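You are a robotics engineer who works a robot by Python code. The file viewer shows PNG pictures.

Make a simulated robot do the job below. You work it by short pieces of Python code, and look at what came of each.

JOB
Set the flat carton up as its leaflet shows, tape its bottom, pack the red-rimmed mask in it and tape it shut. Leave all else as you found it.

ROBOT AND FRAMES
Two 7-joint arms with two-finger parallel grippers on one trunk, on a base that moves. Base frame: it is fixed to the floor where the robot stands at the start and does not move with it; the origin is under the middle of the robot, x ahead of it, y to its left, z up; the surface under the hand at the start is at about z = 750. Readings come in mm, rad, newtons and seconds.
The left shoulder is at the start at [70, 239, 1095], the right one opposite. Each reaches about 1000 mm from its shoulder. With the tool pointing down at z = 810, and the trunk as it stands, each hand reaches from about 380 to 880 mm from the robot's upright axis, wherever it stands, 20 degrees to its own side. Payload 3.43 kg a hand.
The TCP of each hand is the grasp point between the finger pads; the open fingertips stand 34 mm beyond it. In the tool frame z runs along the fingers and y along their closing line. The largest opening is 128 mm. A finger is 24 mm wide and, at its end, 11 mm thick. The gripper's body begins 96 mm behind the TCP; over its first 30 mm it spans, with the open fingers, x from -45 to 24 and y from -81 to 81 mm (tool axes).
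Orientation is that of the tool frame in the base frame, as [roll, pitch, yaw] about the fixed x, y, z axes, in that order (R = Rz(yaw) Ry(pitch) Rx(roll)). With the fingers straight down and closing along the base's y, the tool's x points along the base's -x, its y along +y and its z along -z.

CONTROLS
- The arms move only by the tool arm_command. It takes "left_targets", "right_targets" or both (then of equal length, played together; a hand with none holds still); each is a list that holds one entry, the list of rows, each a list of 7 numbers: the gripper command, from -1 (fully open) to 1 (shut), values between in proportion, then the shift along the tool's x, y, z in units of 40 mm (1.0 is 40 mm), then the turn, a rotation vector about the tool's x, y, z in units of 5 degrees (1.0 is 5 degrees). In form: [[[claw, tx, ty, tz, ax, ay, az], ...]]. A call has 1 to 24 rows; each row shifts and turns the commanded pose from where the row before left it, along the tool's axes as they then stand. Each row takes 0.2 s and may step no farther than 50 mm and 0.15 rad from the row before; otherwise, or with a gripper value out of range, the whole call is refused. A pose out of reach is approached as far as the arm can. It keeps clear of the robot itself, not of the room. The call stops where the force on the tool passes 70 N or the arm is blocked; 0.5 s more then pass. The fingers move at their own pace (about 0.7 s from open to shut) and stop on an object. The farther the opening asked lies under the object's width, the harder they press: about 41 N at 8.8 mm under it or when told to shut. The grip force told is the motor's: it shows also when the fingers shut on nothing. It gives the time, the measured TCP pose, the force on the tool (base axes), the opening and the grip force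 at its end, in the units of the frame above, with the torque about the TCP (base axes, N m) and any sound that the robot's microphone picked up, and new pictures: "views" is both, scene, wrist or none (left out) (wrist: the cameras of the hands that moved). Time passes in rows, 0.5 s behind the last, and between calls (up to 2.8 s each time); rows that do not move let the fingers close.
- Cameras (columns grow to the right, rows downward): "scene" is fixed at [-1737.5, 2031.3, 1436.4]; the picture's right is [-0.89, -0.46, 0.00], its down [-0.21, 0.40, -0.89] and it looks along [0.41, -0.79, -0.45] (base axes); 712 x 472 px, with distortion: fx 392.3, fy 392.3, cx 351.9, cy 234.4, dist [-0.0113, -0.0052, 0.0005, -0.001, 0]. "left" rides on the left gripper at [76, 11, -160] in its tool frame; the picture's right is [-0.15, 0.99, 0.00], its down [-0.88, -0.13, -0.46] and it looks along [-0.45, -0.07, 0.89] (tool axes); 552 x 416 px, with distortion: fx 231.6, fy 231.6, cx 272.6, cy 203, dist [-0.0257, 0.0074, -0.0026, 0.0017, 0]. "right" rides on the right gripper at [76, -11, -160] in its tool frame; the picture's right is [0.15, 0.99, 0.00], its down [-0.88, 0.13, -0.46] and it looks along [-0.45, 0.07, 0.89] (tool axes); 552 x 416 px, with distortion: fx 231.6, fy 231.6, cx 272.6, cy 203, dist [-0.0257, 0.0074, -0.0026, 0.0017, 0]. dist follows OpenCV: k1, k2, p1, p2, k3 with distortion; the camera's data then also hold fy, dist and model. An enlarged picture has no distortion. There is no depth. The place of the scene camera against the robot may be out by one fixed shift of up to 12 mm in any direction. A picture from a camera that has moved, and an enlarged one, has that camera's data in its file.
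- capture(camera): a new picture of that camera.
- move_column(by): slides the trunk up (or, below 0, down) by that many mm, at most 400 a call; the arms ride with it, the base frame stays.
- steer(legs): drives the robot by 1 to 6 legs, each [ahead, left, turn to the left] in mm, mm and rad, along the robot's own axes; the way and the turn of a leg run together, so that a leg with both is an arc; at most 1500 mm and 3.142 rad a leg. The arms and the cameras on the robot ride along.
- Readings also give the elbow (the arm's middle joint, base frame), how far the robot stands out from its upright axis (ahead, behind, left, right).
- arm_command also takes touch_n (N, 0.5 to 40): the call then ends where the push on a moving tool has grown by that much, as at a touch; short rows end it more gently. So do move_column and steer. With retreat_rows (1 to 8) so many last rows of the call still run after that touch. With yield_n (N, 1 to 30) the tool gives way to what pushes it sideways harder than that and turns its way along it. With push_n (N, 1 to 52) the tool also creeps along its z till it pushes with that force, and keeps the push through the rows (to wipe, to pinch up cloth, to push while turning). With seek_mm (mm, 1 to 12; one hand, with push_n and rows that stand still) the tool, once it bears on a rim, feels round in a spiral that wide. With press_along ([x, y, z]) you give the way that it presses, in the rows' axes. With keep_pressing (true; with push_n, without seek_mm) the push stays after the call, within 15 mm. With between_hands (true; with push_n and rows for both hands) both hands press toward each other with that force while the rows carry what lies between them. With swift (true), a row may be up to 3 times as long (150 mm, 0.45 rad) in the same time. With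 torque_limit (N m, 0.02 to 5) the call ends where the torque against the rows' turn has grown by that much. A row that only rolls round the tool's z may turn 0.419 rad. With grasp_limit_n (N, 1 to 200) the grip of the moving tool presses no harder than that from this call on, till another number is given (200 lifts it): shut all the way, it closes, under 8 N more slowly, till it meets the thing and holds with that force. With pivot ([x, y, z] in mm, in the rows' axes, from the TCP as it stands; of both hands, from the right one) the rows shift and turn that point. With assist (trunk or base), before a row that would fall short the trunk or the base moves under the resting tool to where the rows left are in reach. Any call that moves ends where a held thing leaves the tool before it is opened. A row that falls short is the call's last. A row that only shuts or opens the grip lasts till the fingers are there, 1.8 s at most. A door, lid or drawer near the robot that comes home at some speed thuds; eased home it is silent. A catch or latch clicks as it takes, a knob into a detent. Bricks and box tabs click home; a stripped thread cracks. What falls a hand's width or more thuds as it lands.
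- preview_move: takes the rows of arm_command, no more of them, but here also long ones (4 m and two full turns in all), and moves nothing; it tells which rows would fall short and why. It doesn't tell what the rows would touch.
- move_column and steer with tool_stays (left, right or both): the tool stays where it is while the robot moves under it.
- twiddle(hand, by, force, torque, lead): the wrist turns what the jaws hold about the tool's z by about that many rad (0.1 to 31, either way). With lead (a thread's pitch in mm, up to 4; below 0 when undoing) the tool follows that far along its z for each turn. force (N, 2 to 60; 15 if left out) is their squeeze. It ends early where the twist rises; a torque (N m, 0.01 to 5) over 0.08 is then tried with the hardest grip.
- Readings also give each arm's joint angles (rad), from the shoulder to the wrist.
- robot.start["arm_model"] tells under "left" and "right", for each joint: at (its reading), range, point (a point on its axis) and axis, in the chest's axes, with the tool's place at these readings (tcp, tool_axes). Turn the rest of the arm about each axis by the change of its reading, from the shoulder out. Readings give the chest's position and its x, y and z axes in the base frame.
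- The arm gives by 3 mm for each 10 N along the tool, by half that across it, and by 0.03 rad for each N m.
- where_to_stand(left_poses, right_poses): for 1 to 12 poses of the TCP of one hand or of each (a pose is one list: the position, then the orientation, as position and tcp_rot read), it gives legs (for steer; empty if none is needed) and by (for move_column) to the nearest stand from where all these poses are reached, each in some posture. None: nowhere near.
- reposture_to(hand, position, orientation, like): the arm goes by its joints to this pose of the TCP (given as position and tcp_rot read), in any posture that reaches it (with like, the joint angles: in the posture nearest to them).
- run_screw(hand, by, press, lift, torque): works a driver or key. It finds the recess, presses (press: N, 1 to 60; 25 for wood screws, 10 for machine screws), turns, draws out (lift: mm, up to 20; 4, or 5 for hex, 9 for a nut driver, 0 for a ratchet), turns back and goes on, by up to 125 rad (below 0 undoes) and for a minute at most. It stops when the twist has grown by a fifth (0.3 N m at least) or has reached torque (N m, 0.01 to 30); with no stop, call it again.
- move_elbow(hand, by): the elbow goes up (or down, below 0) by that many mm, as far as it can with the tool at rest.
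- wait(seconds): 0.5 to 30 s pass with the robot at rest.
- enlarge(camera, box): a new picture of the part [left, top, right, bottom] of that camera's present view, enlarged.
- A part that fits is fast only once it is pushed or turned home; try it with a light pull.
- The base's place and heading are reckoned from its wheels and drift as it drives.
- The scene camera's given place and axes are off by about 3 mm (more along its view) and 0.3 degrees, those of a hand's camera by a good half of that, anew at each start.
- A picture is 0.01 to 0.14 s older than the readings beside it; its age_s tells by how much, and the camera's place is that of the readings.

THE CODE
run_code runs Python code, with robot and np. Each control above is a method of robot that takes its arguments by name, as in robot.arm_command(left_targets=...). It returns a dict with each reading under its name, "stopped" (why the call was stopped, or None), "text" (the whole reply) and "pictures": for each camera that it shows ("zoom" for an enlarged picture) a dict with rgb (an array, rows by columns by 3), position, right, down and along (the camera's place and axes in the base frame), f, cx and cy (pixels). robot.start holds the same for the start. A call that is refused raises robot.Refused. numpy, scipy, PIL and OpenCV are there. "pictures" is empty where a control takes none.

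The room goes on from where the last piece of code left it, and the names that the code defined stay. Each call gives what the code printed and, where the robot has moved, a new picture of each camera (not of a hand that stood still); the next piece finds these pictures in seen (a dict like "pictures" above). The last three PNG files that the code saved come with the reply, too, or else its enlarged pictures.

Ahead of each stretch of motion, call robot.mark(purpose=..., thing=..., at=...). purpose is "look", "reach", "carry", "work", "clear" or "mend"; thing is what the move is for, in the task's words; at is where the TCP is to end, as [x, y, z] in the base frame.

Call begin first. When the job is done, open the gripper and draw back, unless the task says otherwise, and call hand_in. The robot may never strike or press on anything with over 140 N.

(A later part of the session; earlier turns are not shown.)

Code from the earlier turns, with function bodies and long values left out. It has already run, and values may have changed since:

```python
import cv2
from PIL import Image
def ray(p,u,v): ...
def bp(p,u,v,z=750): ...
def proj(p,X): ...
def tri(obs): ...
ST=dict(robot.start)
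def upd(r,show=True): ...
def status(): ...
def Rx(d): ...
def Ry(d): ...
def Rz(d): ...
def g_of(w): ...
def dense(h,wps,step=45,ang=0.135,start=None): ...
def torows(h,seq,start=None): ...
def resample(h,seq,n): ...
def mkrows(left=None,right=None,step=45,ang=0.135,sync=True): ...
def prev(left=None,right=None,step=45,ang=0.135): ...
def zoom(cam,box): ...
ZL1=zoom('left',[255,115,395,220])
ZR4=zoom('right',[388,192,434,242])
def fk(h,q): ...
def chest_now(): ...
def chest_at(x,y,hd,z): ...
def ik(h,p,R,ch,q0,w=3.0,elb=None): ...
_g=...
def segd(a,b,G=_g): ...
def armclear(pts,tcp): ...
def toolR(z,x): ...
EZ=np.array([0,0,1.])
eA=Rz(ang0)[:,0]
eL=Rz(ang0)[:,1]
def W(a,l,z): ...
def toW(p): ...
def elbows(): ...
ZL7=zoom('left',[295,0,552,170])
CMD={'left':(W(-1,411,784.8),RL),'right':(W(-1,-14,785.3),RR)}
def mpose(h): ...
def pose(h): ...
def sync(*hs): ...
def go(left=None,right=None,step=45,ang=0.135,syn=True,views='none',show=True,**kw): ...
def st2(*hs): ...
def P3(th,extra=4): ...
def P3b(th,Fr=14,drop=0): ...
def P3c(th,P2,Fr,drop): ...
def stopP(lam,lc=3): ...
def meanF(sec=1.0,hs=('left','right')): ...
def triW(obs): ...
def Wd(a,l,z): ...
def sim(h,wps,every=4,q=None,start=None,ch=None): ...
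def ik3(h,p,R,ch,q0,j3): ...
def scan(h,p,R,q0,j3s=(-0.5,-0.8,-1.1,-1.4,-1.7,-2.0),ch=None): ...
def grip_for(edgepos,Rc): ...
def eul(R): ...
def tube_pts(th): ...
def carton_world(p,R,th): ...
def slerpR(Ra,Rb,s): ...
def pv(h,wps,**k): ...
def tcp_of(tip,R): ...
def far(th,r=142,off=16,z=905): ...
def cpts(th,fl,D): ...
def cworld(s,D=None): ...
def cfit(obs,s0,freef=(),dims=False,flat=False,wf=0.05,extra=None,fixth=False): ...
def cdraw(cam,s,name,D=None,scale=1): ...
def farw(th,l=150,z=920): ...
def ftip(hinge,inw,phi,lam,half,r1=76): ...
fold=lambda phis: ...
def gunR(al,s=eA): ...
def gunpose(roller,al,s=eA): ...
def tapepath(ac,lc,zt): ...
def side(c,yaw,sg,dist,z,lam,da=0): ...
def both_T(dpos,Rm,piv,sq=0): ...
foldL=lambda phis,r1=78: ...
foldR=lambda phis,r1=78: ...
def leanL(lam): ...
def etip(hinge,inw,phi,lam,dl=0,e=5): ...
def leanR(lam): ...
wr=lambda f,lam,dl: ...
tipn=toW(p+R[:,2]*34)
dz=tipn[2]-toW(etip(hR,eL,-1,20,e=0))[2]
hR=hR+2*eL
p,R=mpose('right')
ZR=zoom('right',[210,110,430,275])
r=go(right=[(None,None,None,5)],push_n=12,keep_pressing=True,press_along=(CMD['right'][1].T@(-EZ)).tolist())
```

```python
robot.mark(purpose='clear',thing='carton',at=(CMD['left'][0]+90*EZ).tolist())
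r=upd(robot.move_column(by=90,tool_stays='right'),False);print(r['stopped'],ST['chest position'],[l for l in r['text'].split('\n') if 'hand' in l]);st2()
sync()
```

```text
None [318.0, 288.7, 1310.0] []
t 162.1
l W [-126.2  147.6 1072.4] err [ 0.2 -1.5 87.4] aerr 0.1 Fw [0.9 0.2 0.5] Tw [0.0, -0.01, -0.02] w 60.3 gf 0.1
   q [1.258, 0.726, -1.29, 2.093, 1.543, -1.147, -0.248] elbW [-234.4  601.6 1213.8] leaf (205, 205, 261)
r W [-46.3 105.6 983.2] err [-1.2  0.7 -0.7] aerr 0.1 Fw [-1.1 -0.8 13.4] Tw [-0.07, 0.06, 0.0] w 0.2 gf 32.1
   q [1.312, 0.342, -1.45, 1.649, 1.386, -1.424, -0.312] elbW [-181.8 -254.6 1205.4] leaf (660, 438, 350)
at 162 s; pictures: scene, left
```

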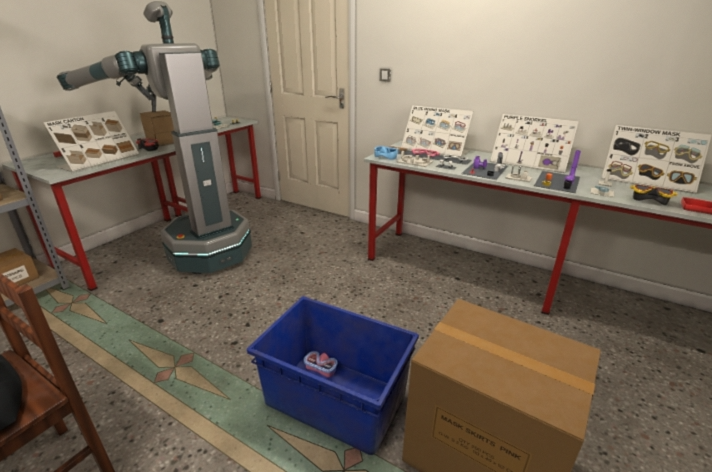

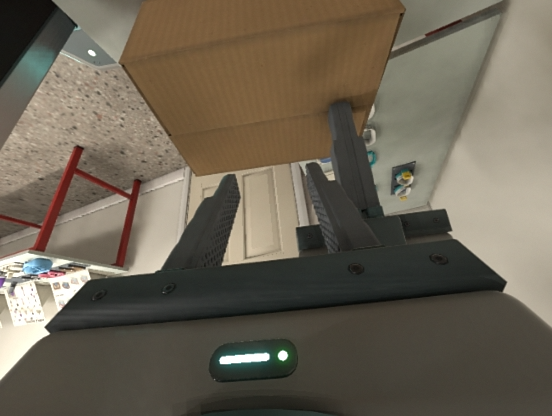

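```python
def gunframe(al,s=eA):
    """gun axes (u along the handle, n toward the roll's side, w toward the plate) in use"""
    u=np.cos(np.radians(al))*s+np.sin(np.radians(al))*EZ;w=np.cross(s,EZ);return np.stack([u,np.cross(w,u),w],1)
G0=np.stack([np.array([0,1.,0]),np.array([1.,0,0]),-EZ],1); roll0=np.array([1013,447.5,778.])
def trial(beta,dz,zt,ac=-127,lc=111.5,every=5):
    Rgp=Rx(-beta)@toolR(-EZ,[0,1,0]); gp=np.array([1040,640,754.])-Rgp[:,2]*34
    def gunpose(roller,al):
        M=gunframe(al)@G0.T; return (np.array(roller)+M@(gp-roll0),M@Rgp)
    n,f=ac-135,ac+135
    tp=[gunpose(W(n,lc,zt-45),92),gunpose(W(n,lc,zt+12),88),gunpose(W(ac,lc,zt+12),75),gunpose(W(f,lc,zt+12),55),gunpose(W(f,lc,zt-45),45),gunpose(W(f,lc,zt-45),60)]
    ch=(chest_now()[0]+[0,0,dz],chest_now()[1])
    q,e,pts=ik3('left',gp,Rgp,ch,[1.2,1.1,-1.7,1.3,1.5,-1.0,-1.0],-1.7)
    print('beta',beta,dz,zt,Rgp[:,2],'pick',np.round(q,2).tolist(),round(e),armclear(pts,gp))
    sim('left',[(gp+[0,0,120],Rgp),(np.array([1000,430,1080]),slerpR(Rgp,tp[0][1],0.5)),(tp[0][0]+Wd(30,0,100),tp[0][1])]+tp,every=every,q=q,start=(gp,Rgp),ch=ch)
trial(20,60,950);trial(20,0,865)
```

```text
beta 20 60 950 [ 0.  -0.3 -0.9] pick [0.94, 1.04, -1.7, 0.87, 2.25, -0.86, -1.73] 0 (211, 130, 215)
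0 [-91.4 702.3 825.9] [1.02, 1.12, -1.73, 1.01, 2.19, -0.87, -1.63] 0.0 0.0 elbW [-379.5  712.1 1254. ] wr [-119.7  777.9 1047.7] (243, 156, 216)
5 [-80.5 641.8 953.4] [1.33, 1.18, -1.79, 1.26, 2.03, -1.16, -0.96] 0.0 0.0 elbW [-375.5  724.6 1317.9] wr [ -69.8  727.2 1173.1] (304, 250, 220)
10 [ -62.2  541.1 1032.5] [1.46, 1.04, -1.82, 1.22, 2.23, -1.43, -0.28] 0.0 0.0 elbW [-320.9  693.5 1336.5] wr [  -2.7  662.5 1226. ] (320, 299, 202)
15 [ -90.3  415.  1103.3] [1.53, 1.05, -1.84, 1.48, 2.5, -1.34, 0.46] 0.0 0.0 elbW [-321.2  695.  1353.5] wr [ -18.4  583.5 1252. ] (337, 312, 165)
20 [-188.   250.8 1161.5] [1.61, 1.11, -1.94, 2.08, 2.64, -0.73, 1.21] 0.0 0.0 elbW [-344.9  711.1 1368.4] wr [-145.2  458.3 1265.5] (352, 267, 204)
25 [-276.1  119.4 1174.7] [1.68, 0.89, -2.17, 2.51, 2.73, 0.13, 1.61] 0.0 0.0 elbW [-271.5  653.9 1384. ] wr [-279.   341.3 1255.3] (366, 251, 249)
30 [-245.5  119.4 1166.8] [1.63, 0.89, -2.09, 2.39, 2.78, -0.03, 1.67] 0.0 0.0 elbW [-271.3  654.  1371.8] wr [-239.1  341.3 1247.2] (355, 238, 237)
35 [ -59.6  119.4 1161.9] [1.49, 0.73, -1.81, 1.72, 2.86, -0.63, 1.89] 0.0 0.0 elbW [-226.7  601.  1335.8] wr [ -33.4  341.3 1238.1] (323, 287, 299)
40 [ 118.1  119.4 1106.6] [1.31, 0.13, -1.6, 0.26, 2.86, -1.57, 2.02] 0.0 0.0 elbW [-155.7  359.5 1258.1] wr [ 169.9  341.3 1168.3] (256, 256, 426)
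41 [ 133.2  119.4 1068.4] [1.26, 0.09, -1.58, 0.17, 2.85, -1.58, 2.05] 19.3 2.9 elbW [-161.1  343.9 1239.2] wr [ 160.8  342.8 1135.4] (239, 239, 412)
43 [  86.7  119.4 1095.3] [1.28, 0.38, -1.57, 0.83, 2.79, -1.2, 1.95] 0.0 0.0 elbW [-174.2  465.8 1255.2] wr [ 127.   341.3 1165.1] (249, 249, 388)
beta 20 0 865 [ 0.  -0.3 -0.9] pick [1.04, 1.15, -1.7, 1.06, 2.13, -0.89, -1.58] 0 (197, 119, 215)
0 [-91.4 702.3 825.9] [1.12, 1.21, -1.71, 1.16, 2.08, -0.93, -1.5] 0.0 0.0 elbW [-401.7  731.8 1228.6] wr [-119.7  777.9 1047.7] (222, 142, 216)
5 [-80.5 641.8 953.4] [1.39, 1.23, -1.7, 1.33, 1.98, -1.28, -0.88] 0.0 0.0 elbW [-392.   734.6 1275.8] wr [ -69.8  727.2 1173.1] (265, 227, 220)
10 [ -62.2  541.1 1032.5] [1.51, 1.08, -1.72, 1.28, 2.2, -1.54, -0.19] 0.0 0.0 elbW [-331.8  702.3 1293. ] wr [  -2.7  662.5 1226. ] (276, 267, 202)
15 [ -90.3  415.  1087.8] [1.55, 1.07, -1.75, 1.51, 2.48, -1.4, 0.55] 0.0 0.0 elbW [-328.9  700.7 1302. ] wr [ -18.4  583.5 1236.6] (285, 275, 157)
20 [-188.   250.8 1107.4] [1.56, 1.12, -1.86, 2.08, 2.59, -0.75, 1.26] 0.0 0.0 elbW [-348.7  713.3 1300.6] wr [-145.2  458.3 1211.4] (284, 217, 159)
25 [-276.1  119.4 1089.7] [1.6, 0.88, -2.17, 2.48, 2.62, 0.13, 1.64] 0.0 0.0 elbW [-269.9  652.5 1302.3] wr [-279.   341.3 1170.3] (286, 172, 172)
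30 [-245.5  119.4 1081.8] [1.54, 0.89, -2.07, 2.36, 2.68, -0.03, 1.71] 0.0 0.0 elbW [-271.6  653.4 1288.1] wr [-239.1  341.3 1162.2] (273, 157, 157)
35 [ -59.6  119.4 1076.9] [1.44, 0.72, -1.81, 1.7, 2.86, -0.63, 1.85] 0.0 0.0 elbW [-226.2  597.7 1259.9] wr [ -33.4  341.3 1153.1] (249, 218, 246)
40 [ 118.1  119.4 1021.6] [1.27, 0.09, -1.59, 0.17, 2.85, -1.6, 1.98] 3.9 0.6 elbW [-159.3  343.4 1184.7] wr [ 163.9  341.6 1085.3] (190, 191, 402)
41 [133.2 119.4 983.4] [1.23, 0.09, -1.6, 0.17, 2.86, -1.56, 2.02] 24.3 3.6 elbW [-165.1  344.  1167.2] wr [ 153.6  343.  1054. ] (173, 173, 389)
43 [  86.7  119.4 1010.3] [1.24, 0.35, -1.55, 0.77, 2.77, -1.23, 1.92] 0.0 0.0 elbW [-175.9  454.4 1179.1] wr [ 127.   341.3 1080.1] (175, 176, 366)
at 162 s; pictures: none, as the robot has not moved
```

```python
Rgp=toolR(-EZ,[0,1,0])
L=[(W(-70,330,1100),slerpR(CMD['left'][1],Rgp,0.5),g_of(56)),(np.array([1035,580,1010]),Rgp),(np.array([1038,642,890]),Rgp)]
sim('left',L,every=3)
if pv('left',L):
    robot.mark(purpose='reach',thing='tape gun',at=[1038,642,890])
    r=go(left=L);st2('right')
    ZG=zoom('left',[170,20,400,260])
```

```text
0 [-114.9  184.  1077.9] [1.29, 0.78, -1.29, 2.06, 1.59, -1.2, -0.28] 0.0 0.0 elbW [-246.9  616.1 1228.4] wr [-117.2  307.8 1278.8] (216, 217, 245)
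3 [ -81.2  293.5 1094.5] [1.38, 0.9, -1.3, 1.97, 1.66, -1.39, -0.36] 0.0 0.0 elbW [-275.8  654.7 1264. ] wr [ -87.5  378.4 1314.6] (249, 249, 199)
6 [ -70.3  405.9 1077.5] [1.38, 1.04, -1.33, 1.89, 1.64, -1.49, -0.48] 0.0 0.0 elbW [-319.5  692.2 1273.6] wr [ -76.4  459.5 1307.2] (257, 257, 171)
9 [ -70.6  519.6 1043.8] [1.35, 1.16, -1.37, 1.78, 1.57, -1.51, -0.64] 0.0 0.0 elbW [-364.5  720.7 1274.3] wr [ -74.6  546.6 1278.1] (260, 258, 189)
12 [ -71.   633.4 1010. ] [1.32, 1.23, -1.41, 1.61, 1.49, -1.5, -0.81] 0.0 0.0 elbW [-392.5  734.6 1273.3] wr [ -71.   633.4 1246. ] (263, 249, 220)
15 [-85.2 677.8 920. ] [1.18, 1.24, -1.46, 1.5, 1.46, -1.3, -0.93] 0.0 0.0 elbW [-404.6  737.  1250.1] wr [ -85.2  677.8 1156. ] (243, 200, 219)
16 [-89.9 692.6 890. ] [1.13, 1.24, -1.48, 1.44, 1.47, -1.23, -0.97] 0.0 0.0 elbW [-405.   735.7 1240.9] wr [ -89.9  692.6 1126. ] (235, 182, 219)
every row is in reach
t 166.9
l W [-91.  694.3 889.9] err [-1.1  1.7 -0.1] aerr 0.3 Fw [-0.4  0.1  0. ] Tw [0.03, 0.04, 0.03] w 55.9 gf 0.0
   q [1.126, 1.248, -1.471, 1.466, 1.461, -1.229, -0.962] elbW [-409.7  740.8 1241.3] leaf (238, 183, 216)
t 166.9
r W [-46.3 105.9 983.2] err [-0.   0.3  0. ] aerr 0.1 Fw [-0.3 -0.6 11.6] Tw [-0.03, 0.04, -0.02] w 0.2 gf 32.1
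   q [1.311, 0.346, -1.45, 1.651, 1.386, -1.422, -0.314] elbW [-181.6 -254.1 1208.2] leaf (660, 438, 349)
at 167 s; pictures: scene, left, 199_zoom.png
```

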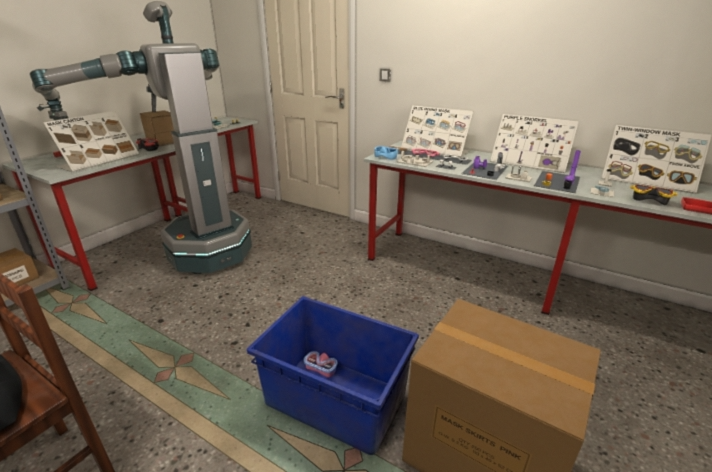

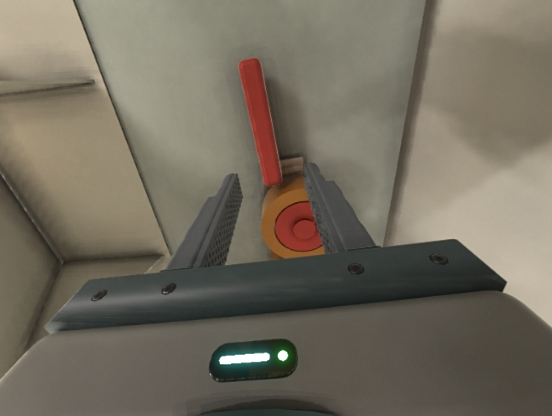

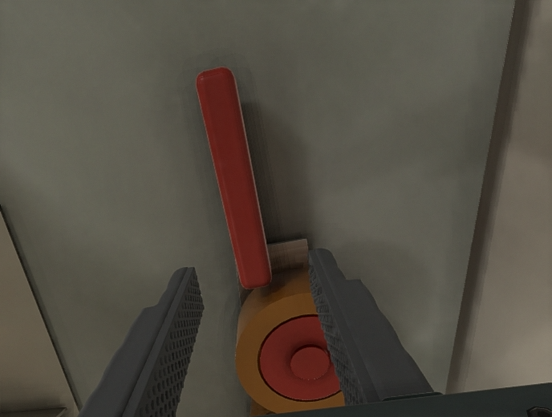

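```python
for z in (785,792):
    print(z,[bp(ZG,*uv,z) for uv in[(196,80),(233,72),(242,285),(271,280),(215,68),(256,288)]])
print('hub',bp(ZG,310,363,805),tri([(ZG,310,363),(ZL7,345,247)]),tri([(ZG,310,363),(ZL7,345,247),(ZL1,227,259),(ZR4,444,343)]))
print('plate',bp(ZG,306,239,753),bp(ZG,268,244,753),'roll',bp(ZG,236,360,802))
print(ZG['position'])
```

```text
785 [array([1017.8,  740.9,  785. ]), array([1039.2,  741.7,  785. ]), array([1023.1,  613. ,  785. ]), array([1044.1,  613.7,  785. ]), array([1029.6,  745. ,  785. ]), array([1032.7,  609.2,  785. ])]
792 [array([1018.5,  740.4,  792. ]), array([1039.4,  741.1,  792. ]), array([1023.8,  615.8,  792. ]), array([1044.2,  616.5,  792. ]), array([1030. ,  744.4,  792. ]), array([1033.1,  612.1,  792. ])]
hub [1064.1  553.   805. ] (array([1063.4,  556.5,  810. ]), [0.3, 0.3]) (array([1066.1,  554.4,  809.9]), [2.8, 3.7, 1.2, 5.7])
plate [1074.2  629.8  753. ] [1045.2  630.2  753. ] roll [1010.6  561.7  802. ]
[1047.5  719.9 1048.2]
at 167 s; pictures: none, as the robot has not moved
```

```python
sync('left')
Rgp=Rz(2.2)@toolR(-EZ,[0,1,0]);gp=np.array([1033,643,787.5])
robot.mark(purpose='reach',thing='tape gun',at=gp.tolist())
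r=go(left=[(gp+40*EZ,Rgp,g_of(50),2),(gp+10*EZ,Rgp,g_of(46)),(gp,Rgp,g_of(46),2)])
if not r['bad'] and np.linalg.norm(ST['left_contact_force'])<5:
    r=go(left=[(None,None,1.0,4)])
    GUNPICK=(mpose('left'),list(ST['left_joint angles']))
    ZG2=zoom('left',[170,0,400,270])
```

```text
t 168.4
l W [-95.  690.6 786.3] err [ 0.  -1.2 -1.2] aerr 0.3 Fw [0.2 0.2 0.9] Tw [-0.02, -0.04, 0.0] w 46.0 gf 0.2
   q [0.967, 1.14, -1.487, 1.307, 1.436, -1.058, -0.955] elbW [-388.   719.6 1193.1] leaf (189, 120, 210)
t 169.8
l W [-94.8 690.7 786.1] err [ 0.2 -1.  -1.4] aerr 0.5 Fw [-0.1 -0.1  0.1] Tw [0.06, 0.02, 0.06] w 21.8 gf 41.1
   q [0.967, 1.14, -1.485, 1.307, 1.438, -1.056, -0.953] elbW [-385.8  717.8 1192.9] leaf (189, 120, 211)
at 170 s; pictures: scene, left, 203_zoom.png
```

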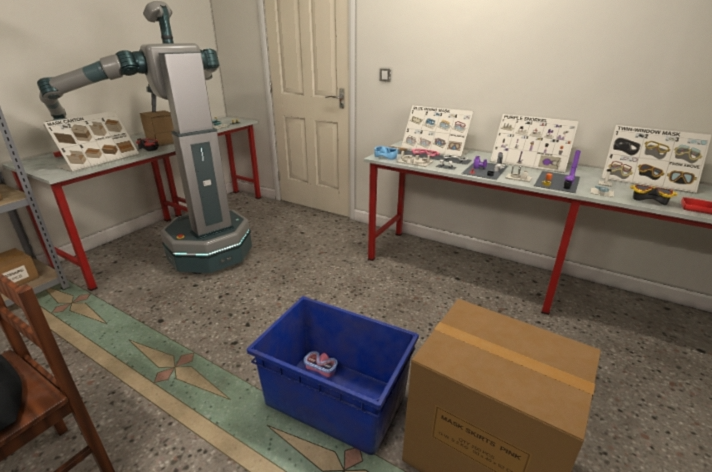

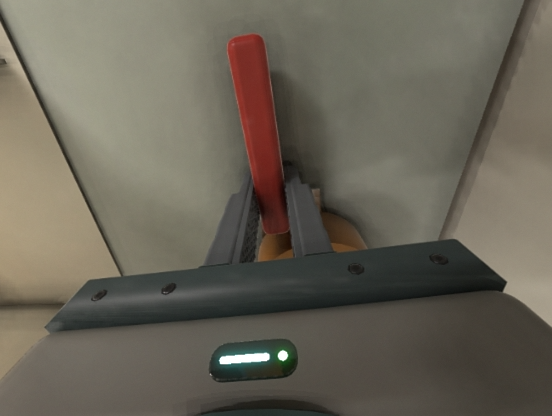

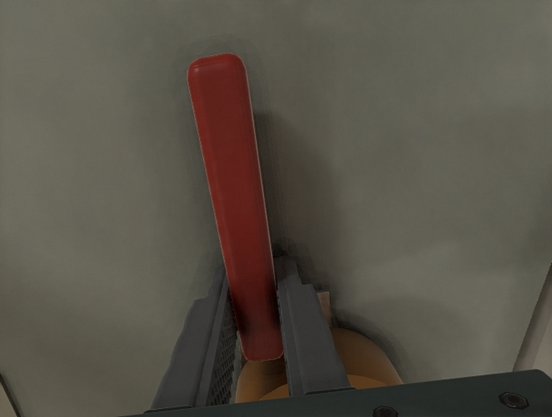

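```python
GO=np.array([-194.,-32.4,8])
def gunpose(roller,al,s=eA): R=gunR(al,s); return (np.array(roller)-R@GO,R)
GP=np.array([GO+[0,0,z] for z in(-26,26)]+[GO+[106+54*np.cos(t),61+54*np.sin(t),z] for t in np.linspace(0,6.28,12) for z in(-26,26)]+[[102,0,8]])
def guncheck(wps):
    for p,R,g in dense('left',wps)[::3]:
        Pw=p+GP@R.T;C=np.array([toW(v) for v in Pw])
        dl=min(np.linalg.norm(_g-v,axis=1).min() for v in Pw)
        print(toW(p),'roller',C[0],'leaflet',round(dl),'minz',C[:,2].min().round(),'mina',C[:,0].min().round())
st0=gunpose(W(-278,111,905),93)
path=[(gp+130*EZ,Rgp),(W(-100,570,1100),slerpR(Rgp,st0[1],0.22)),(W(-170,390,1230),slerpR(Rgp,st0[1],0.6)),(W(-295,190,1195),slerpR(Rgp,st0[1],0.95)),(st0[0]+25*EZ,st0[1]),st0]
guncheck(path)
tp=[gunpose(W(-262,111,905),93),gunpose(W(-262,111,962),88),gunpose(W(-127,111,962),70),gunpose(W(8,111,962),50),gunpose(W(8,111,905),45),gunpose(W(8,111,905),60)]
sim('left',path+tp,every=4)
pv('left',path+tp)
```

```text
[-95.  691.7 830.8] roller [-50.  500.3 848.8] leaflet 255 minz 797.0 mina -134.0
[-96.  667.4 954. ] roller [-33.1 481.  971.1] leaflet 198 minz 911.0 mina -144.0
[ -99.   594.3 1063.5] roller [  12.8  431.6 1068. ] leaflet 146 minz 994.0 mina -169.0
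[-117.5  525.  1132.5] roller [  32.   397.9 1109.9] leaflet 158 minz 1035.0 mina -202.0
[-143.8  457.5 1181.2] roller [  24.   372.9 1120.4] leaflet 144 minz 1059.0 mina -231.0
[-170.  390. 1230.] roller [  -7.5  347.1 1126.2] leaflet 114 minz 1090.0 mina -248.0
[-216.9  315.  1216.9] roller [ -79.5  304.1 1075.4] leaflet 88 minz 1063.0 mina -276.0
[-263.8  240.  1203.8] roller [-167.3  250.3 1031.7] leaflet 139 minz 1027.0 mina -322.0
[-303.5  166.3 1170.7] roller [-247.3  183.9  982.2] leaflet 210 minz 981.0 mina -376.0
[-320.5  119.  1097. ] roller [-278.  137.  905.] leaflet 245 minz 905.0 mina -397.0
0 [-95.  691.7 830.8] [1.02, 1.18, -1.47, 1.37, 1.44, -1.13, -0.95] 0.0 0.0 elbW [-397.2  727.7 1214.1] wr [ -94.9  691.8 1066.8] (208, 144, 214)
4 [-97.  643.  990.5] [1.27, 1.2, -1.39, 1.51, 1.58, -1.6, -0.68] 0.0 0.0 elbW [-384.5  731.  1262.8] wr [ -57.2  655.9 1222.7] (251, 237, 199)
8 [-108.7  547.5 1116.2] [1.45, 1.06, -1.36, 1.43, 1.94, -1.99, -0.14] 0.0 0.0 elbW [-326.2  699.4 1289.7] wr [  -2.8  604.6 1319.3] (273, 273, 187)
12 [-143.8  457.5 1181.2] [1.49, 1.04, -1.4, 1.48, 2.4, -1.95, 0.47] 0.0 0.0 elbW [-319.7  695.2 1297.6] wr [  -4.3  577.1 1329.4] (281, 281, 192)
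16 [-185.6  365.  1225.6] [1.47, 1.13, -1.43, 1.73, 2.74, -1.58, 0.96] 0.0 0.0 elbW [-350.3  715.2 1294.3] wr [ -58.6  544.7 1310.8] (278, 278, 216)
20 [-248.1  265.  1208.1] [1.29, 1.23, -1.44, 2.15, 2.86, -0.97, 1.2] 0.0 0.0 elbW [-395.6  736.7 1267.7] wr [-170.8  485.5 1241.2] (258, 235, 210)
24 [-303.5  166.3 1170.7] [1.0, 1.16, -1.44, 2.49, 2.83, -0.29, 1.31] 0.0 0.0 elbW [-390.2  722.6 1207.5] wr [-288.2  401.8 1174.6] (200, 167, 167)
28 [-304.5  119.  1097. ] [0.79, 0.99, -1.45, 2.42, 2.76, -0.14, 1.22] 0.0 0.0 elbW [-374.6  684.1 1131.5] wr [-304.6  355.  1097. ] (128, 117, 119)
32 [-209.   119.  1156.4] [1.06, 0.95, -1.43, 2.26, 2.86, -0.26, 1.6] 0.0 0.0 elbW [-323.   672.5 1180.7] wr [-209.1  355.  1156.3] (164, 143, 148)
36 [ -51.3  119.  1150.6] [1.12, 0.77, -1.34, 1.75, 2.86, -0.6, 1.92] 0.0 0.0 elbW [-265.5  615.8 1173.5] wr [ -51.4  355.  1150.5] (159, 159, 228)
40 [ 107.9  119.  1131.4] [1.19, 0.46, -1.3, 1.01, 2.86, -1.03, 2.16] 0.0 0.0 elbW [-194.2  501.2 1173.8] wr [ 107.8  355.  1131.4] (169, 169, 359)
44 [  76.9  119.  1089.2] [1.08, 0.5, -1.24, 1.12, 2.8, -0.98, 1.96] 0.0 0.0 elbW [-216.   516.7 1138.7] wr [  76.9  355.  1089.1] (131, 131, 318)
left hand would fall short: row 9, 10, 11, 12 (row 9: the arm would meet the other arm; short by 15.0 mm and 0.017 rad; another posture of the arm reaches the last pose; with assist the robot looks for a place from which the rows are in reach)
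at 170 s; pictures: scene
```

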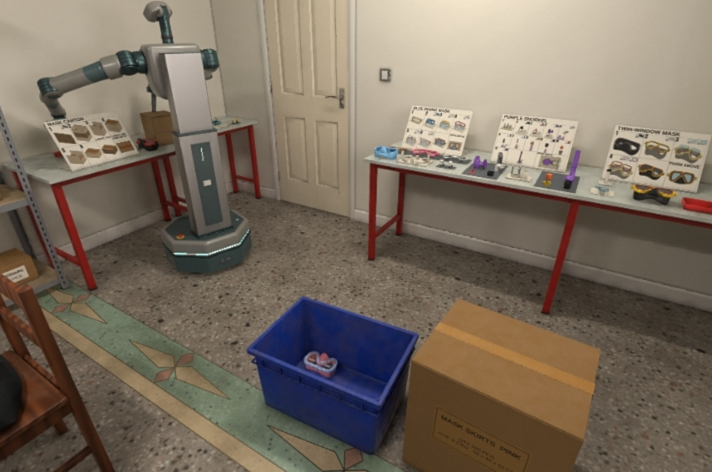

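```python
robot.mark(purpose='carry',thing='tape gun',at=st0[0].tolist())
r=go(left=[(gp+10*EZ,Rgp),(gp+35*EZ,Rgp),(gp+130*EZ,Rgp)],step=35)
ZG3=zoom('left',[170,0,400,270])
```

```text
t 171.7
l W [-94.5 691.8 916.2] err [ 0.5  0.1 -1.3] aerr 0.5 Fw [ 0.2  0.2 -4.1] Tw [0.27, 0.16, 0.03] w 21.8 gf 41.2
   q [1.143, 1.269, -1.428, 1.506, 1.461, -1.304, -0.906] elbW [-415.2  742.5 1250.8] leaf (246, 197, 213)
at 172 s; pictures: scene, left, 208_zoom.png
```

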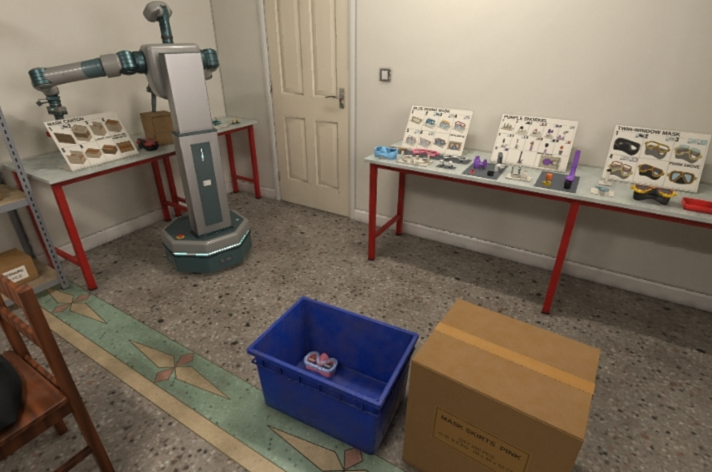

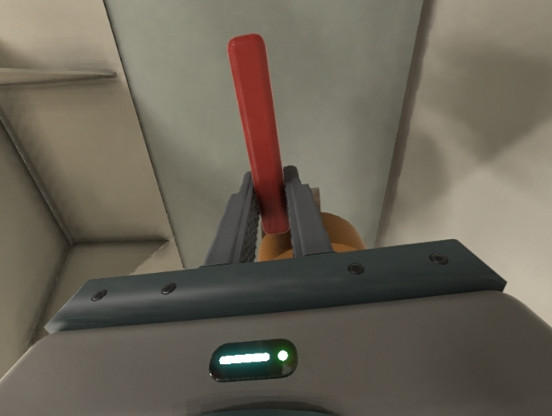

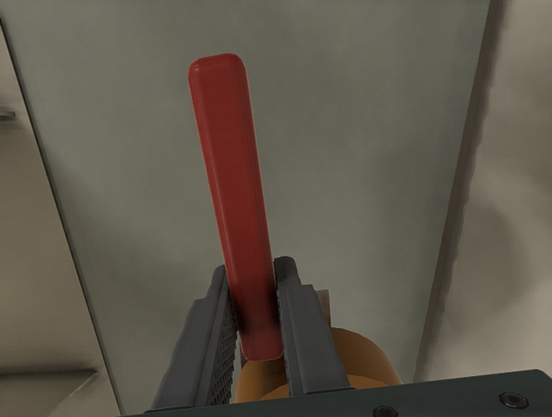

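```python
r=go(left=path[1:],step=40,ang=0.11);st2('right')
ZS=zoom('scene',[124,70,204,150])
ZR=zoom('right',[330,40,552,270])
```

```text
t 178.8
l W [-317.9  116.8 1098.6] err [ 2.6 -2.2  1.6] aerr 0.3 Fw [-0.3 -0.1 -4.2] Tw [0.05, -0.07, -0.02] w 21.8 gf 41.1
   q [0.724, 0.993, -1.393, 2.466, 2.409, -0.12, 1.545] elbW [-386.6  683.9 1121.2] leaf (123, 123, 133)
t 178.8
r W [-46.3 105.5 983.2] err [ 0.  -0.1  0. ] aerr 0.1 Fw [-2.4  0.2 12. ] Tw [-0.06, 0.04, -0.01] w 0.2 gf 32.2
   q [1.314, 0.344, -1.452, 1.649, 1.389, -1.422, -0.314] elbW [-182.7 -249.1 1209.7] leaf (660, 438, 350)
at 179 s; pictures: scene, left, 212_zoom.png, 213_zoom.png
```

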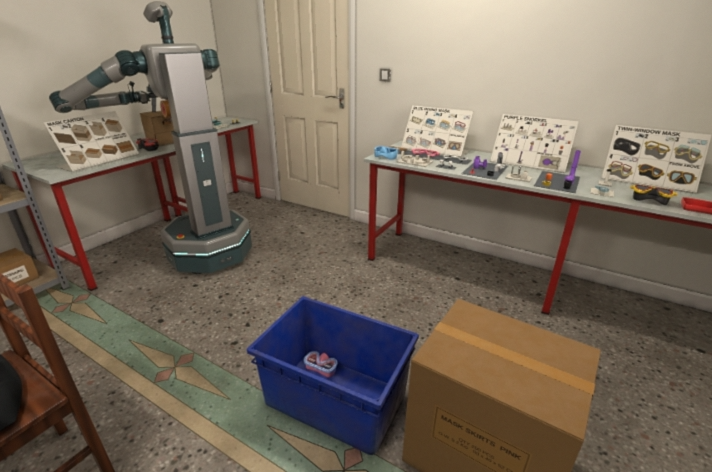

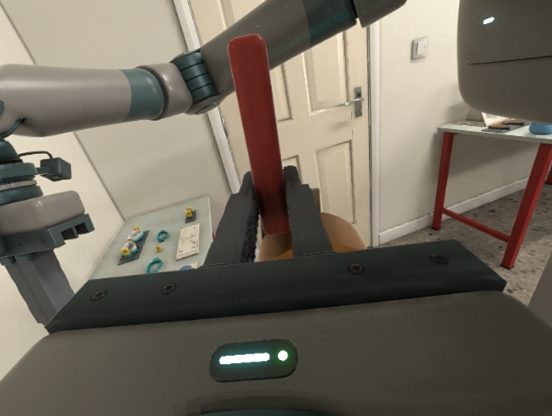

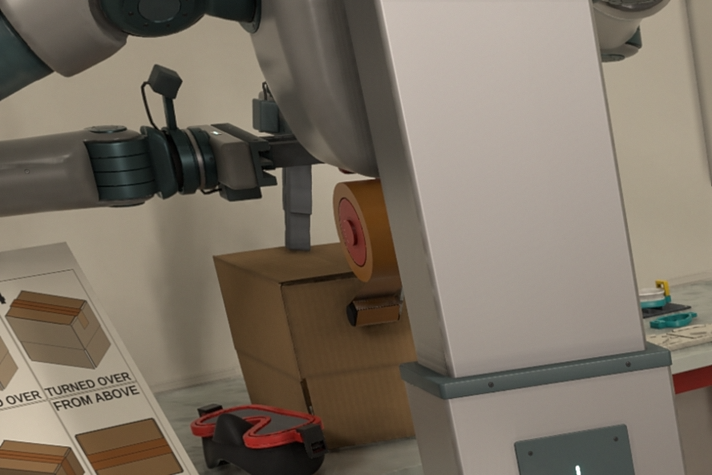

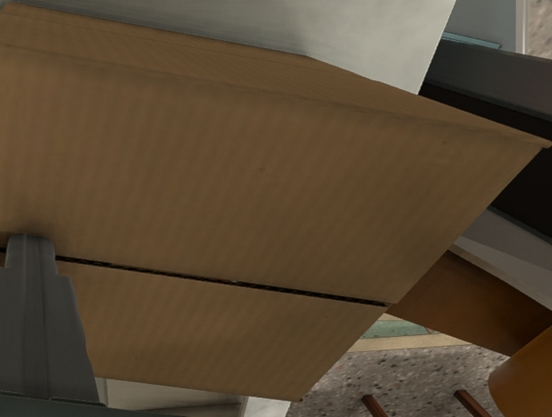

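```python
def gundraw(cam,name,scale=1,s=None):
    if s is not None: cdraw(cam,s,name,scale=scale); im=np.array(Image.open(name))
    else: im=cv2.resize(np.ascontiguousarray(cam['rgb']),None,fx=scale,fy=scale,interpolation=cv2.INTER_CUBIC)
    p,R=mpose('left');t=np.linspace(0,2*np.pi,24)
    def pl(Pt,col):
        X=p+(GO+np.array(Pt))@R.T
        if ((X-cam['position'])@cam['along']).min()<15: return
        uv=np.clip((proj(cam,X)+0.5)*scale-0.5,-3000,3000);cv2.polylines(im,[np.round(uv).astype(np.int32)],False,col,1,cv2.LINE_AA)
    for z in(-24,24):
        pl(np.stack([12.5*np.cos(t),12.5*np.sin(t),z+0*t],1),(255,0,255))
        pl(np.stack([106+54*np.cos(t),61+54*np.sin(t),z+0*t],1),(255,255,0))
        pl([[10.8,-6.3,z],[59.4,88.2,z]],(255,255,0))
    pl([[11.4,26.3,-26],[11.4,26.3,26]],(255,255,255))
    Image.fromarray(im).save(name)
print('corners',toW(bp(ZR,545,146,949)),toW(bp(ZR,298,401,949)),'seam',toW(bp(ZR,390,305,949)),toW(bp(ZR,60,259,949)))
sC=dict(c=[-126.5,111.5,891],rpy=[0,0,0.3],th=90,fl={'uN':90,'uF':90,'uL':90,'uR':90})
ZS2=zoom('scene',[144,104,180,134])
gundraw(ZR,'a.png',s=sC);gundraw(ZS2,'b.png',s=sC)
```

```text
corners [-248.4   25.9  949. ] [-242.3  198.4  949. ] seam [-244.8  112.9  949. ] [-64.1 113.8 949. ]
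at 179 s; pictures: a.png, b.png
```

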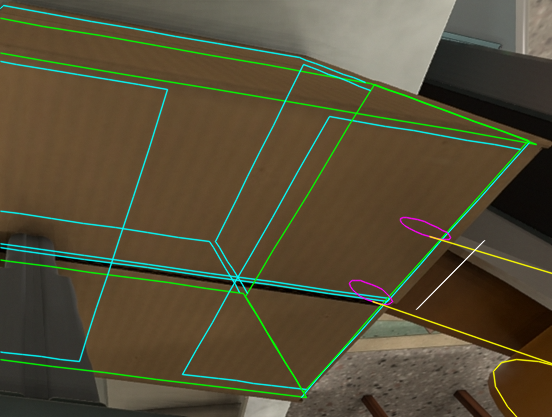

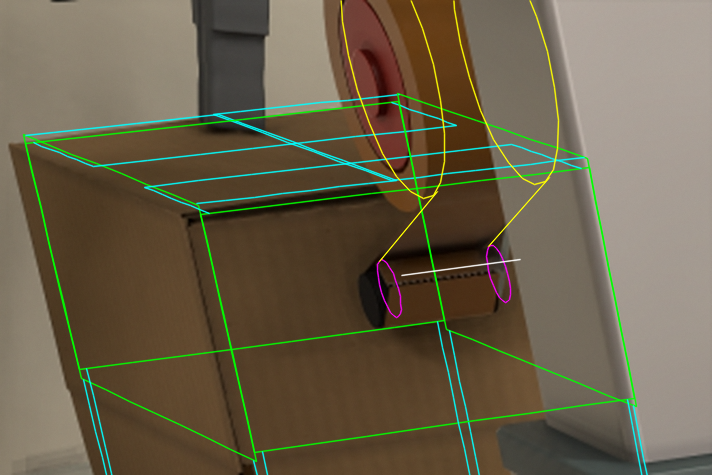

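```python
GO=np.array([-194.,-32.4,5.5]);LC=112.5
def roller():
    p,R=mpose('left');return toW(p+R@GO)
def gst():
    p,R=mpose('left');u=R[:,0];print('roller',roller(),'alpha %.1f'%np.degrees(np.arctan2(u[2],u@eA)))
sync('left');gst()
robot.mark(purpose='work',thing='tape on the bottom of the carton',at=gunpose(W(-261,LC,898),93)[0].tolist())
r=go(left=[(*gunpose(W(-269,LC,898),93),None,2)],show=False)
r=go(left=[gunpose(W(-245,LC,898),93)],step=1.5,touch_n=4);gst();st2('right')
```

```text
roller [-274.6  110.7  906.8] alpha 93.2
t 182.5
l W [-298.4  119.9 1089.1] err [0. 0. 0.] aerr 0.0 Fw [-0.8 -0.3 -4.4] Tw [0.06, 0.24, -0.03] w 21.8 gf 40.7
   q [0.693, 0.979, -1.33, 2.402, 2.445, -0.192, 1.555] elbW [-389.9  676.4 1109.3] leaf (118, 111, 113)
heard: rip
stopped in row 12 (left hand): the force on the tool changed by as much as was asked; the commanded pose now lies on the row's line, as far along as the tool got
roller [-261.6  114.   895.9] alpha 91.3
t 182.5
r W [-46.2 105.5 983.2] err [ 0.1 -0.1  0. ] aerr 0.1 Fw [-1.1  0.2 12.6] Tw [-0.05, 0.01, 0.02] w 0.2 gf 31.7
   q [1.314, 0.342, -1.452, 1.648, 1.389, -1.422, -0.314] elbW [-182.7 -249.1 1209.7] leaf (660, 438, 350)
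at 182 s; pictures: scene, left
```

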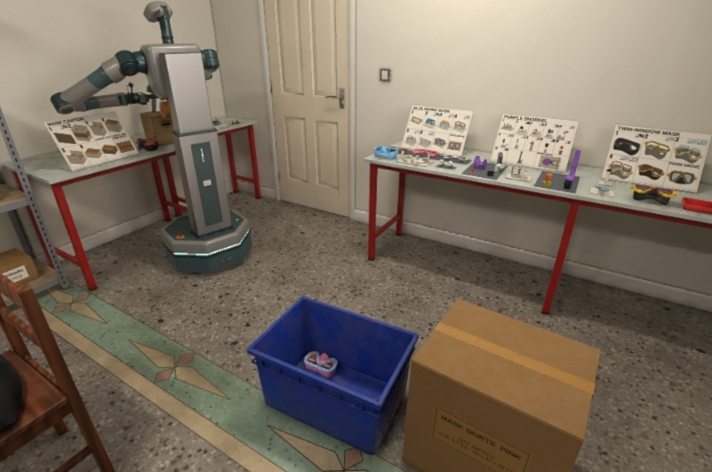

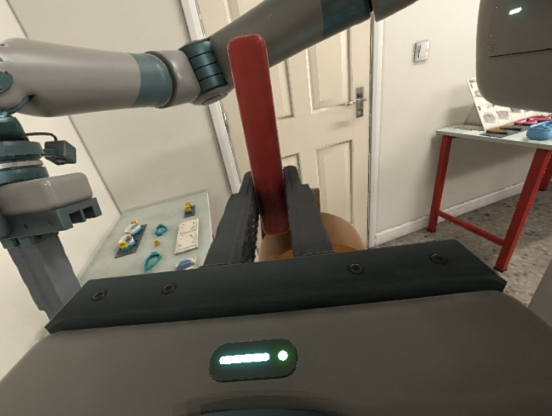

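```python
ZS2=zoom('scene',[144,104,180,134])
r=go(left=[(*gunpose(W(-254,LC,896),92.5),None,2)]+[gunpose(W(-254,LC,z),92.5) for z in(900,906,913,920,927,934)]+[(None,None,None,2)]);gst();st2('right')
ZS3=zoom('scene',[144,104,180,134])
```

```text
t 184.7
l W [-297.1  117.2 1127.7] err [-2.3 -0.8  1.3] aerr 0.9 Fw [-5.8  0.8 -4.8] Tw [0.07, 0.98, -0.11] w 21.8 gf 41.0
   q [0.855, 0.997, -1.419, 2.47, 2.438, -0.11, 1.653] elbW [-361.5  686.5 1145. ] leaf (136, 136, 142)
heard: rip
roller [-259.4  111.7  934.7] alpha 91.6
t 184.7
r W [-45.1 105.7 983.4] err [1.2 0.1 0.2] aerr 0.3 Fw [ 2.6 -0.7 11.9] Tw [-0.03, -0.06, 0.02] w 0.2 gf 32.2
   q [1.314, 0.344, -1.452, 1.649, 1.384, -1.421, -0.314] elbW [-182.7 -249.1 1209.7] leaf (660, 438, 350)
at 185 s; pictures: scene, left, 219_zoom.png, 221_zoom.png
```

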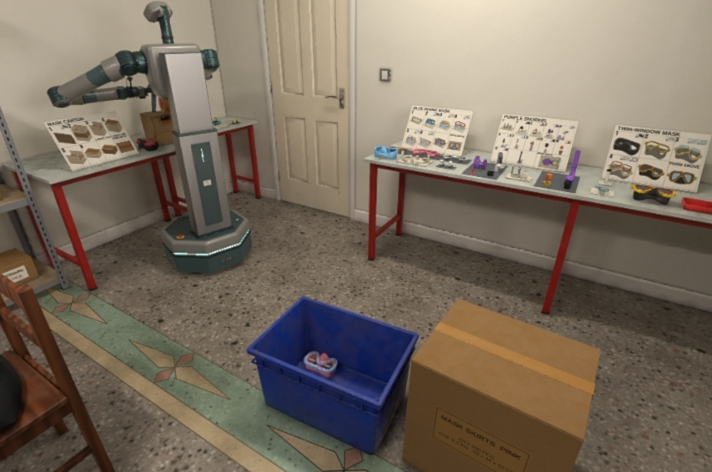

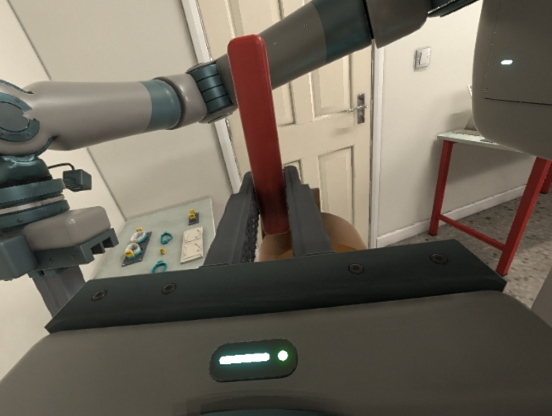

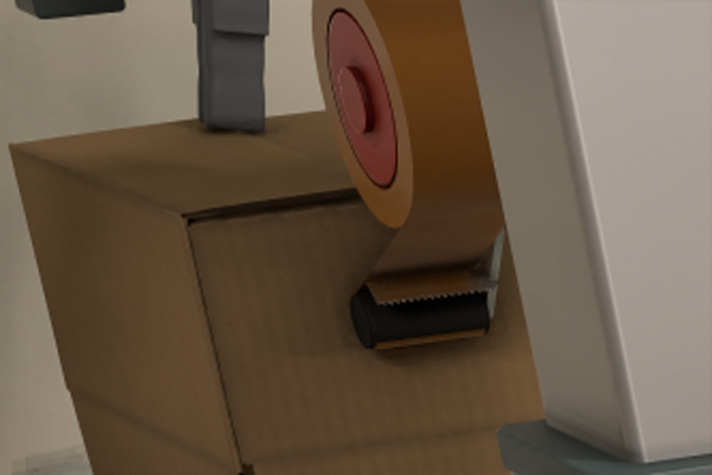

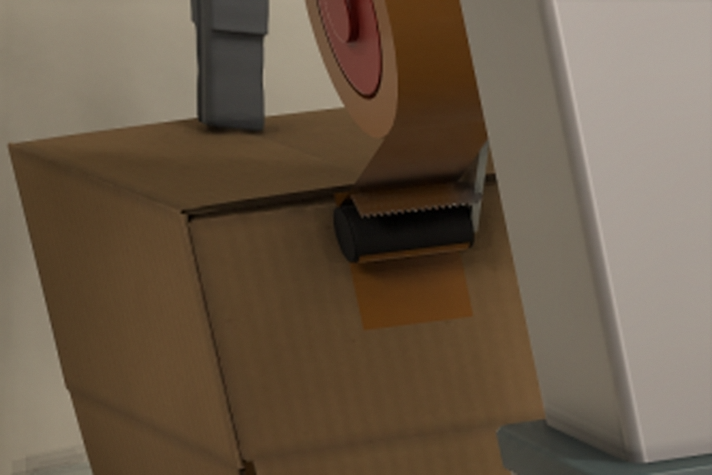

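```python
pts=[(-254,941,92.5),(-253.5,947,92),(-252,952,91.5),(-249,955.5,91),(-245,957.5,90.5),(-239,958,90),(-230,958,90),(-218,958,90),(-204,958,90),(-190,958,90),(-175,958,90),(-160,958,90)]
wps=[gunpose(W(a,LC+0.5,z),al) for a,z,al in pts]
robot.mark(purpose='work',thing='tape on the bottom of the carton',at=wps[-1][0].tolist())
r=go(left=wps+[(None,None,None,2)]);gst();st2('right')
ZS3=zoom('scene',[140,98,180,134]);ZR=zoom('right',[230,60,552,270])
```

```text
t 187.6
l W [-192.9  118.5 1155. ] err [-0.5  0.   3. ] aerr 1.6 Fw [-0.  -0.4 -4.3] Tw [0.04, -0.09, -0.01] w 21.8 gf 41.5
   q [0.906, 0.92, -1.216, 2.239, 2.459, -0.323, 1.812] elbW [-331.8  663.7 1142. ] leaf (129, 129, 152)
heard: rip
roller [-155.3  113.3  961.9] alpha 91.5
t 187.6
r W [-45.5 105.7 983.2] err [0.8 0.1 0. ] aerr 0.3 Fw [ 0.8 -1.7 10.6] Tw [-0.13, 0.01, -0.01] w 0.2 gf 31.6
   q [1.316, 0.344, -1.45, 1.653, 1.388, -1.424, -0.311] elbW [-182.7 -249.1 1209.7] leaf (660, 438, 350)
at 188 s; pictures: scene, left, 224_zoom.png, 225_zoom.png
```

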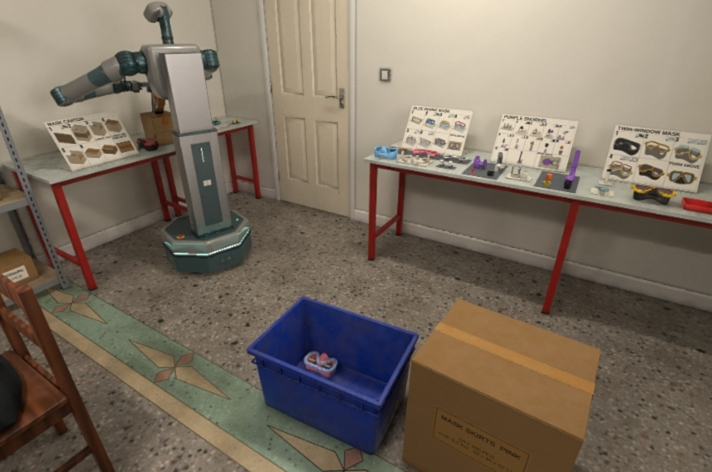

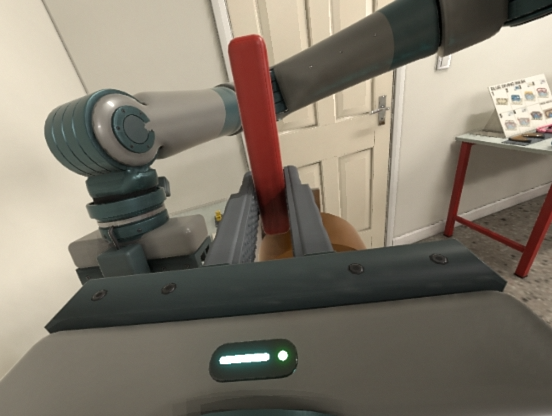

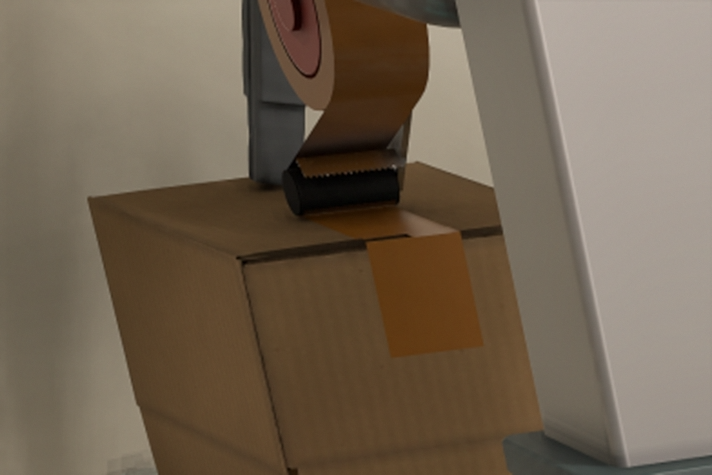

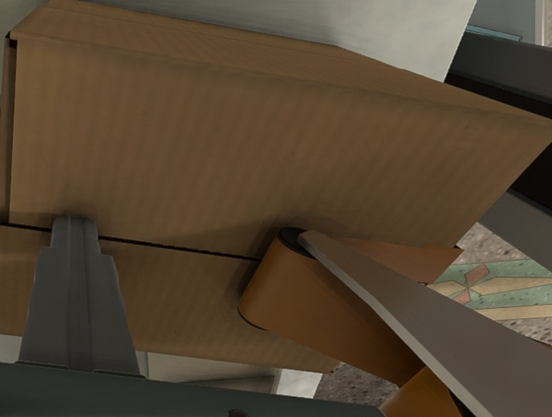

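```python
ZR=zoom('right',[385,160,515,255]);ZS3=zoom('scene',[154,105,172,121])
```

```text
at 188 s; pictures: 227_zoom.png, 228_zoom.png
```

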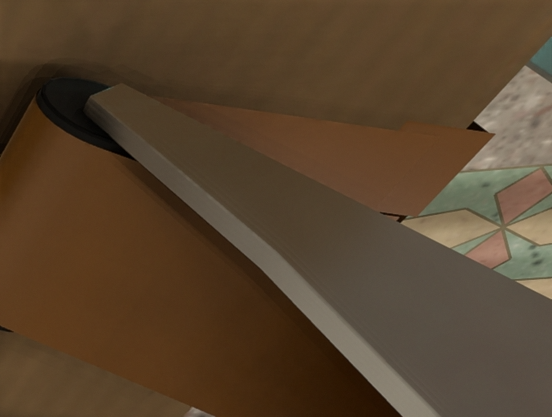

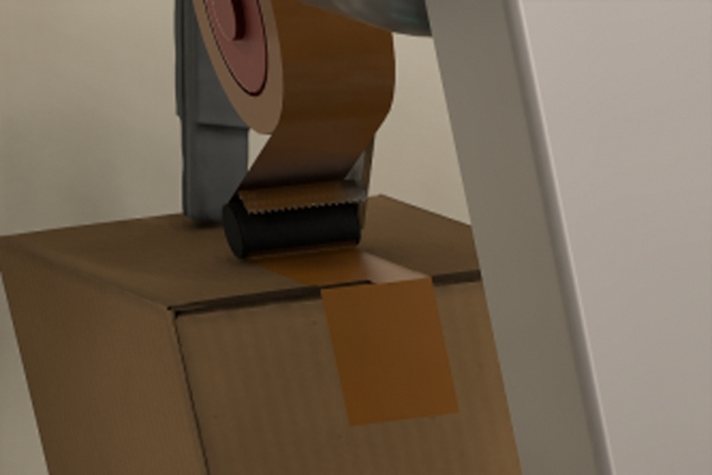

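```python
p,R=CMD['left']
r=go(left=[(p-3*EZ,R,None,2),(None,None,None,2)]);gst()
sync('right')
Rr=[(tcp_of(W(-48,104,962),leanR(16)),leanR(16)),(tcp_of(W(-58,62,968),leanR(30)),leanR(30)),(tcp_of(W(-62,56,957.5),leanR(35)),leanR(35))]
if ST['left_contact_force'][2]>0 and pv('right',Rr):
    robot.mark(purpose='work',thing='carton',at=Rr[-1][0].tolist())
    r=go(right=Rr)
    r=go(right=[(None,None,None,5)],push_n=12,keep_pressing=True,press_along=(CMD['right'][1].T@(-EZ)).tolist());st2('left')
    ZS3=zoom('scene',[140,98,180,134])
```

```text
t 188.7
l W [-193.7  119.5 1152.9] err [-1.3  1.   3.9] aerr 1.8 Fw [0.2 0.4 1.8] Tw [0.1, -0.33, -0.04] w 21.8 gf 41.5
   q [0.897, 0.918, -1.21, 2.236, 2.461, -0.328, 1.805] elbW [-333.7  664.5 1139.8] leaf (127, 127, 151)
heard: snap, rip
roller [-155.3  113.9  960. ] alpha 91.8
every row is in reach
t 190.0
r W [-62.9  35.2 983.6] err [-0.9 -1.3 -1.8] aerr 0.3 Fw [1.6 2.3 5.2] Tw [0.1, -0.07, -0.03] w 0.2 gf 32.7
   q [1.112, 0.658, -1.264, 1.799, 1.543, -1.133, -0.579] elbW [-262.8 -376.9 1162.3] leaf (701, 553, 404)
t 191.2
r W [-62.9  34.7 983.2] err [0. 0. 0.] aerr 0.0 Fw [-0.4  1.3 12.2] Tw [0.13, -0.05, 0.0] w 0.2 gf 31.4
   q [1.105, 0.661, -1.258, 1.796, 1.55, -1.126, -0.59] elbW [-261.6 -377.5 1156. ] leaf (700, 555, 404)
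t 191.2
l W [-192.1  118.1 1153.7] err [ 0.3 -0.4  4.7] aerr 1.8 Fw [ 0.4 -0.1  2.7] Tw [-0.06, -0.35, 0.03] w 21.8 gf 40.5
   q [0.89, 0.916, -1.204, 2.232, 2.463, -0.33, 1.799] elbW [-335.3  664.  1136.5] leaf (124, 124, 149)
at 191 s; pictures: scene, right, left, 233_zoom.png
```

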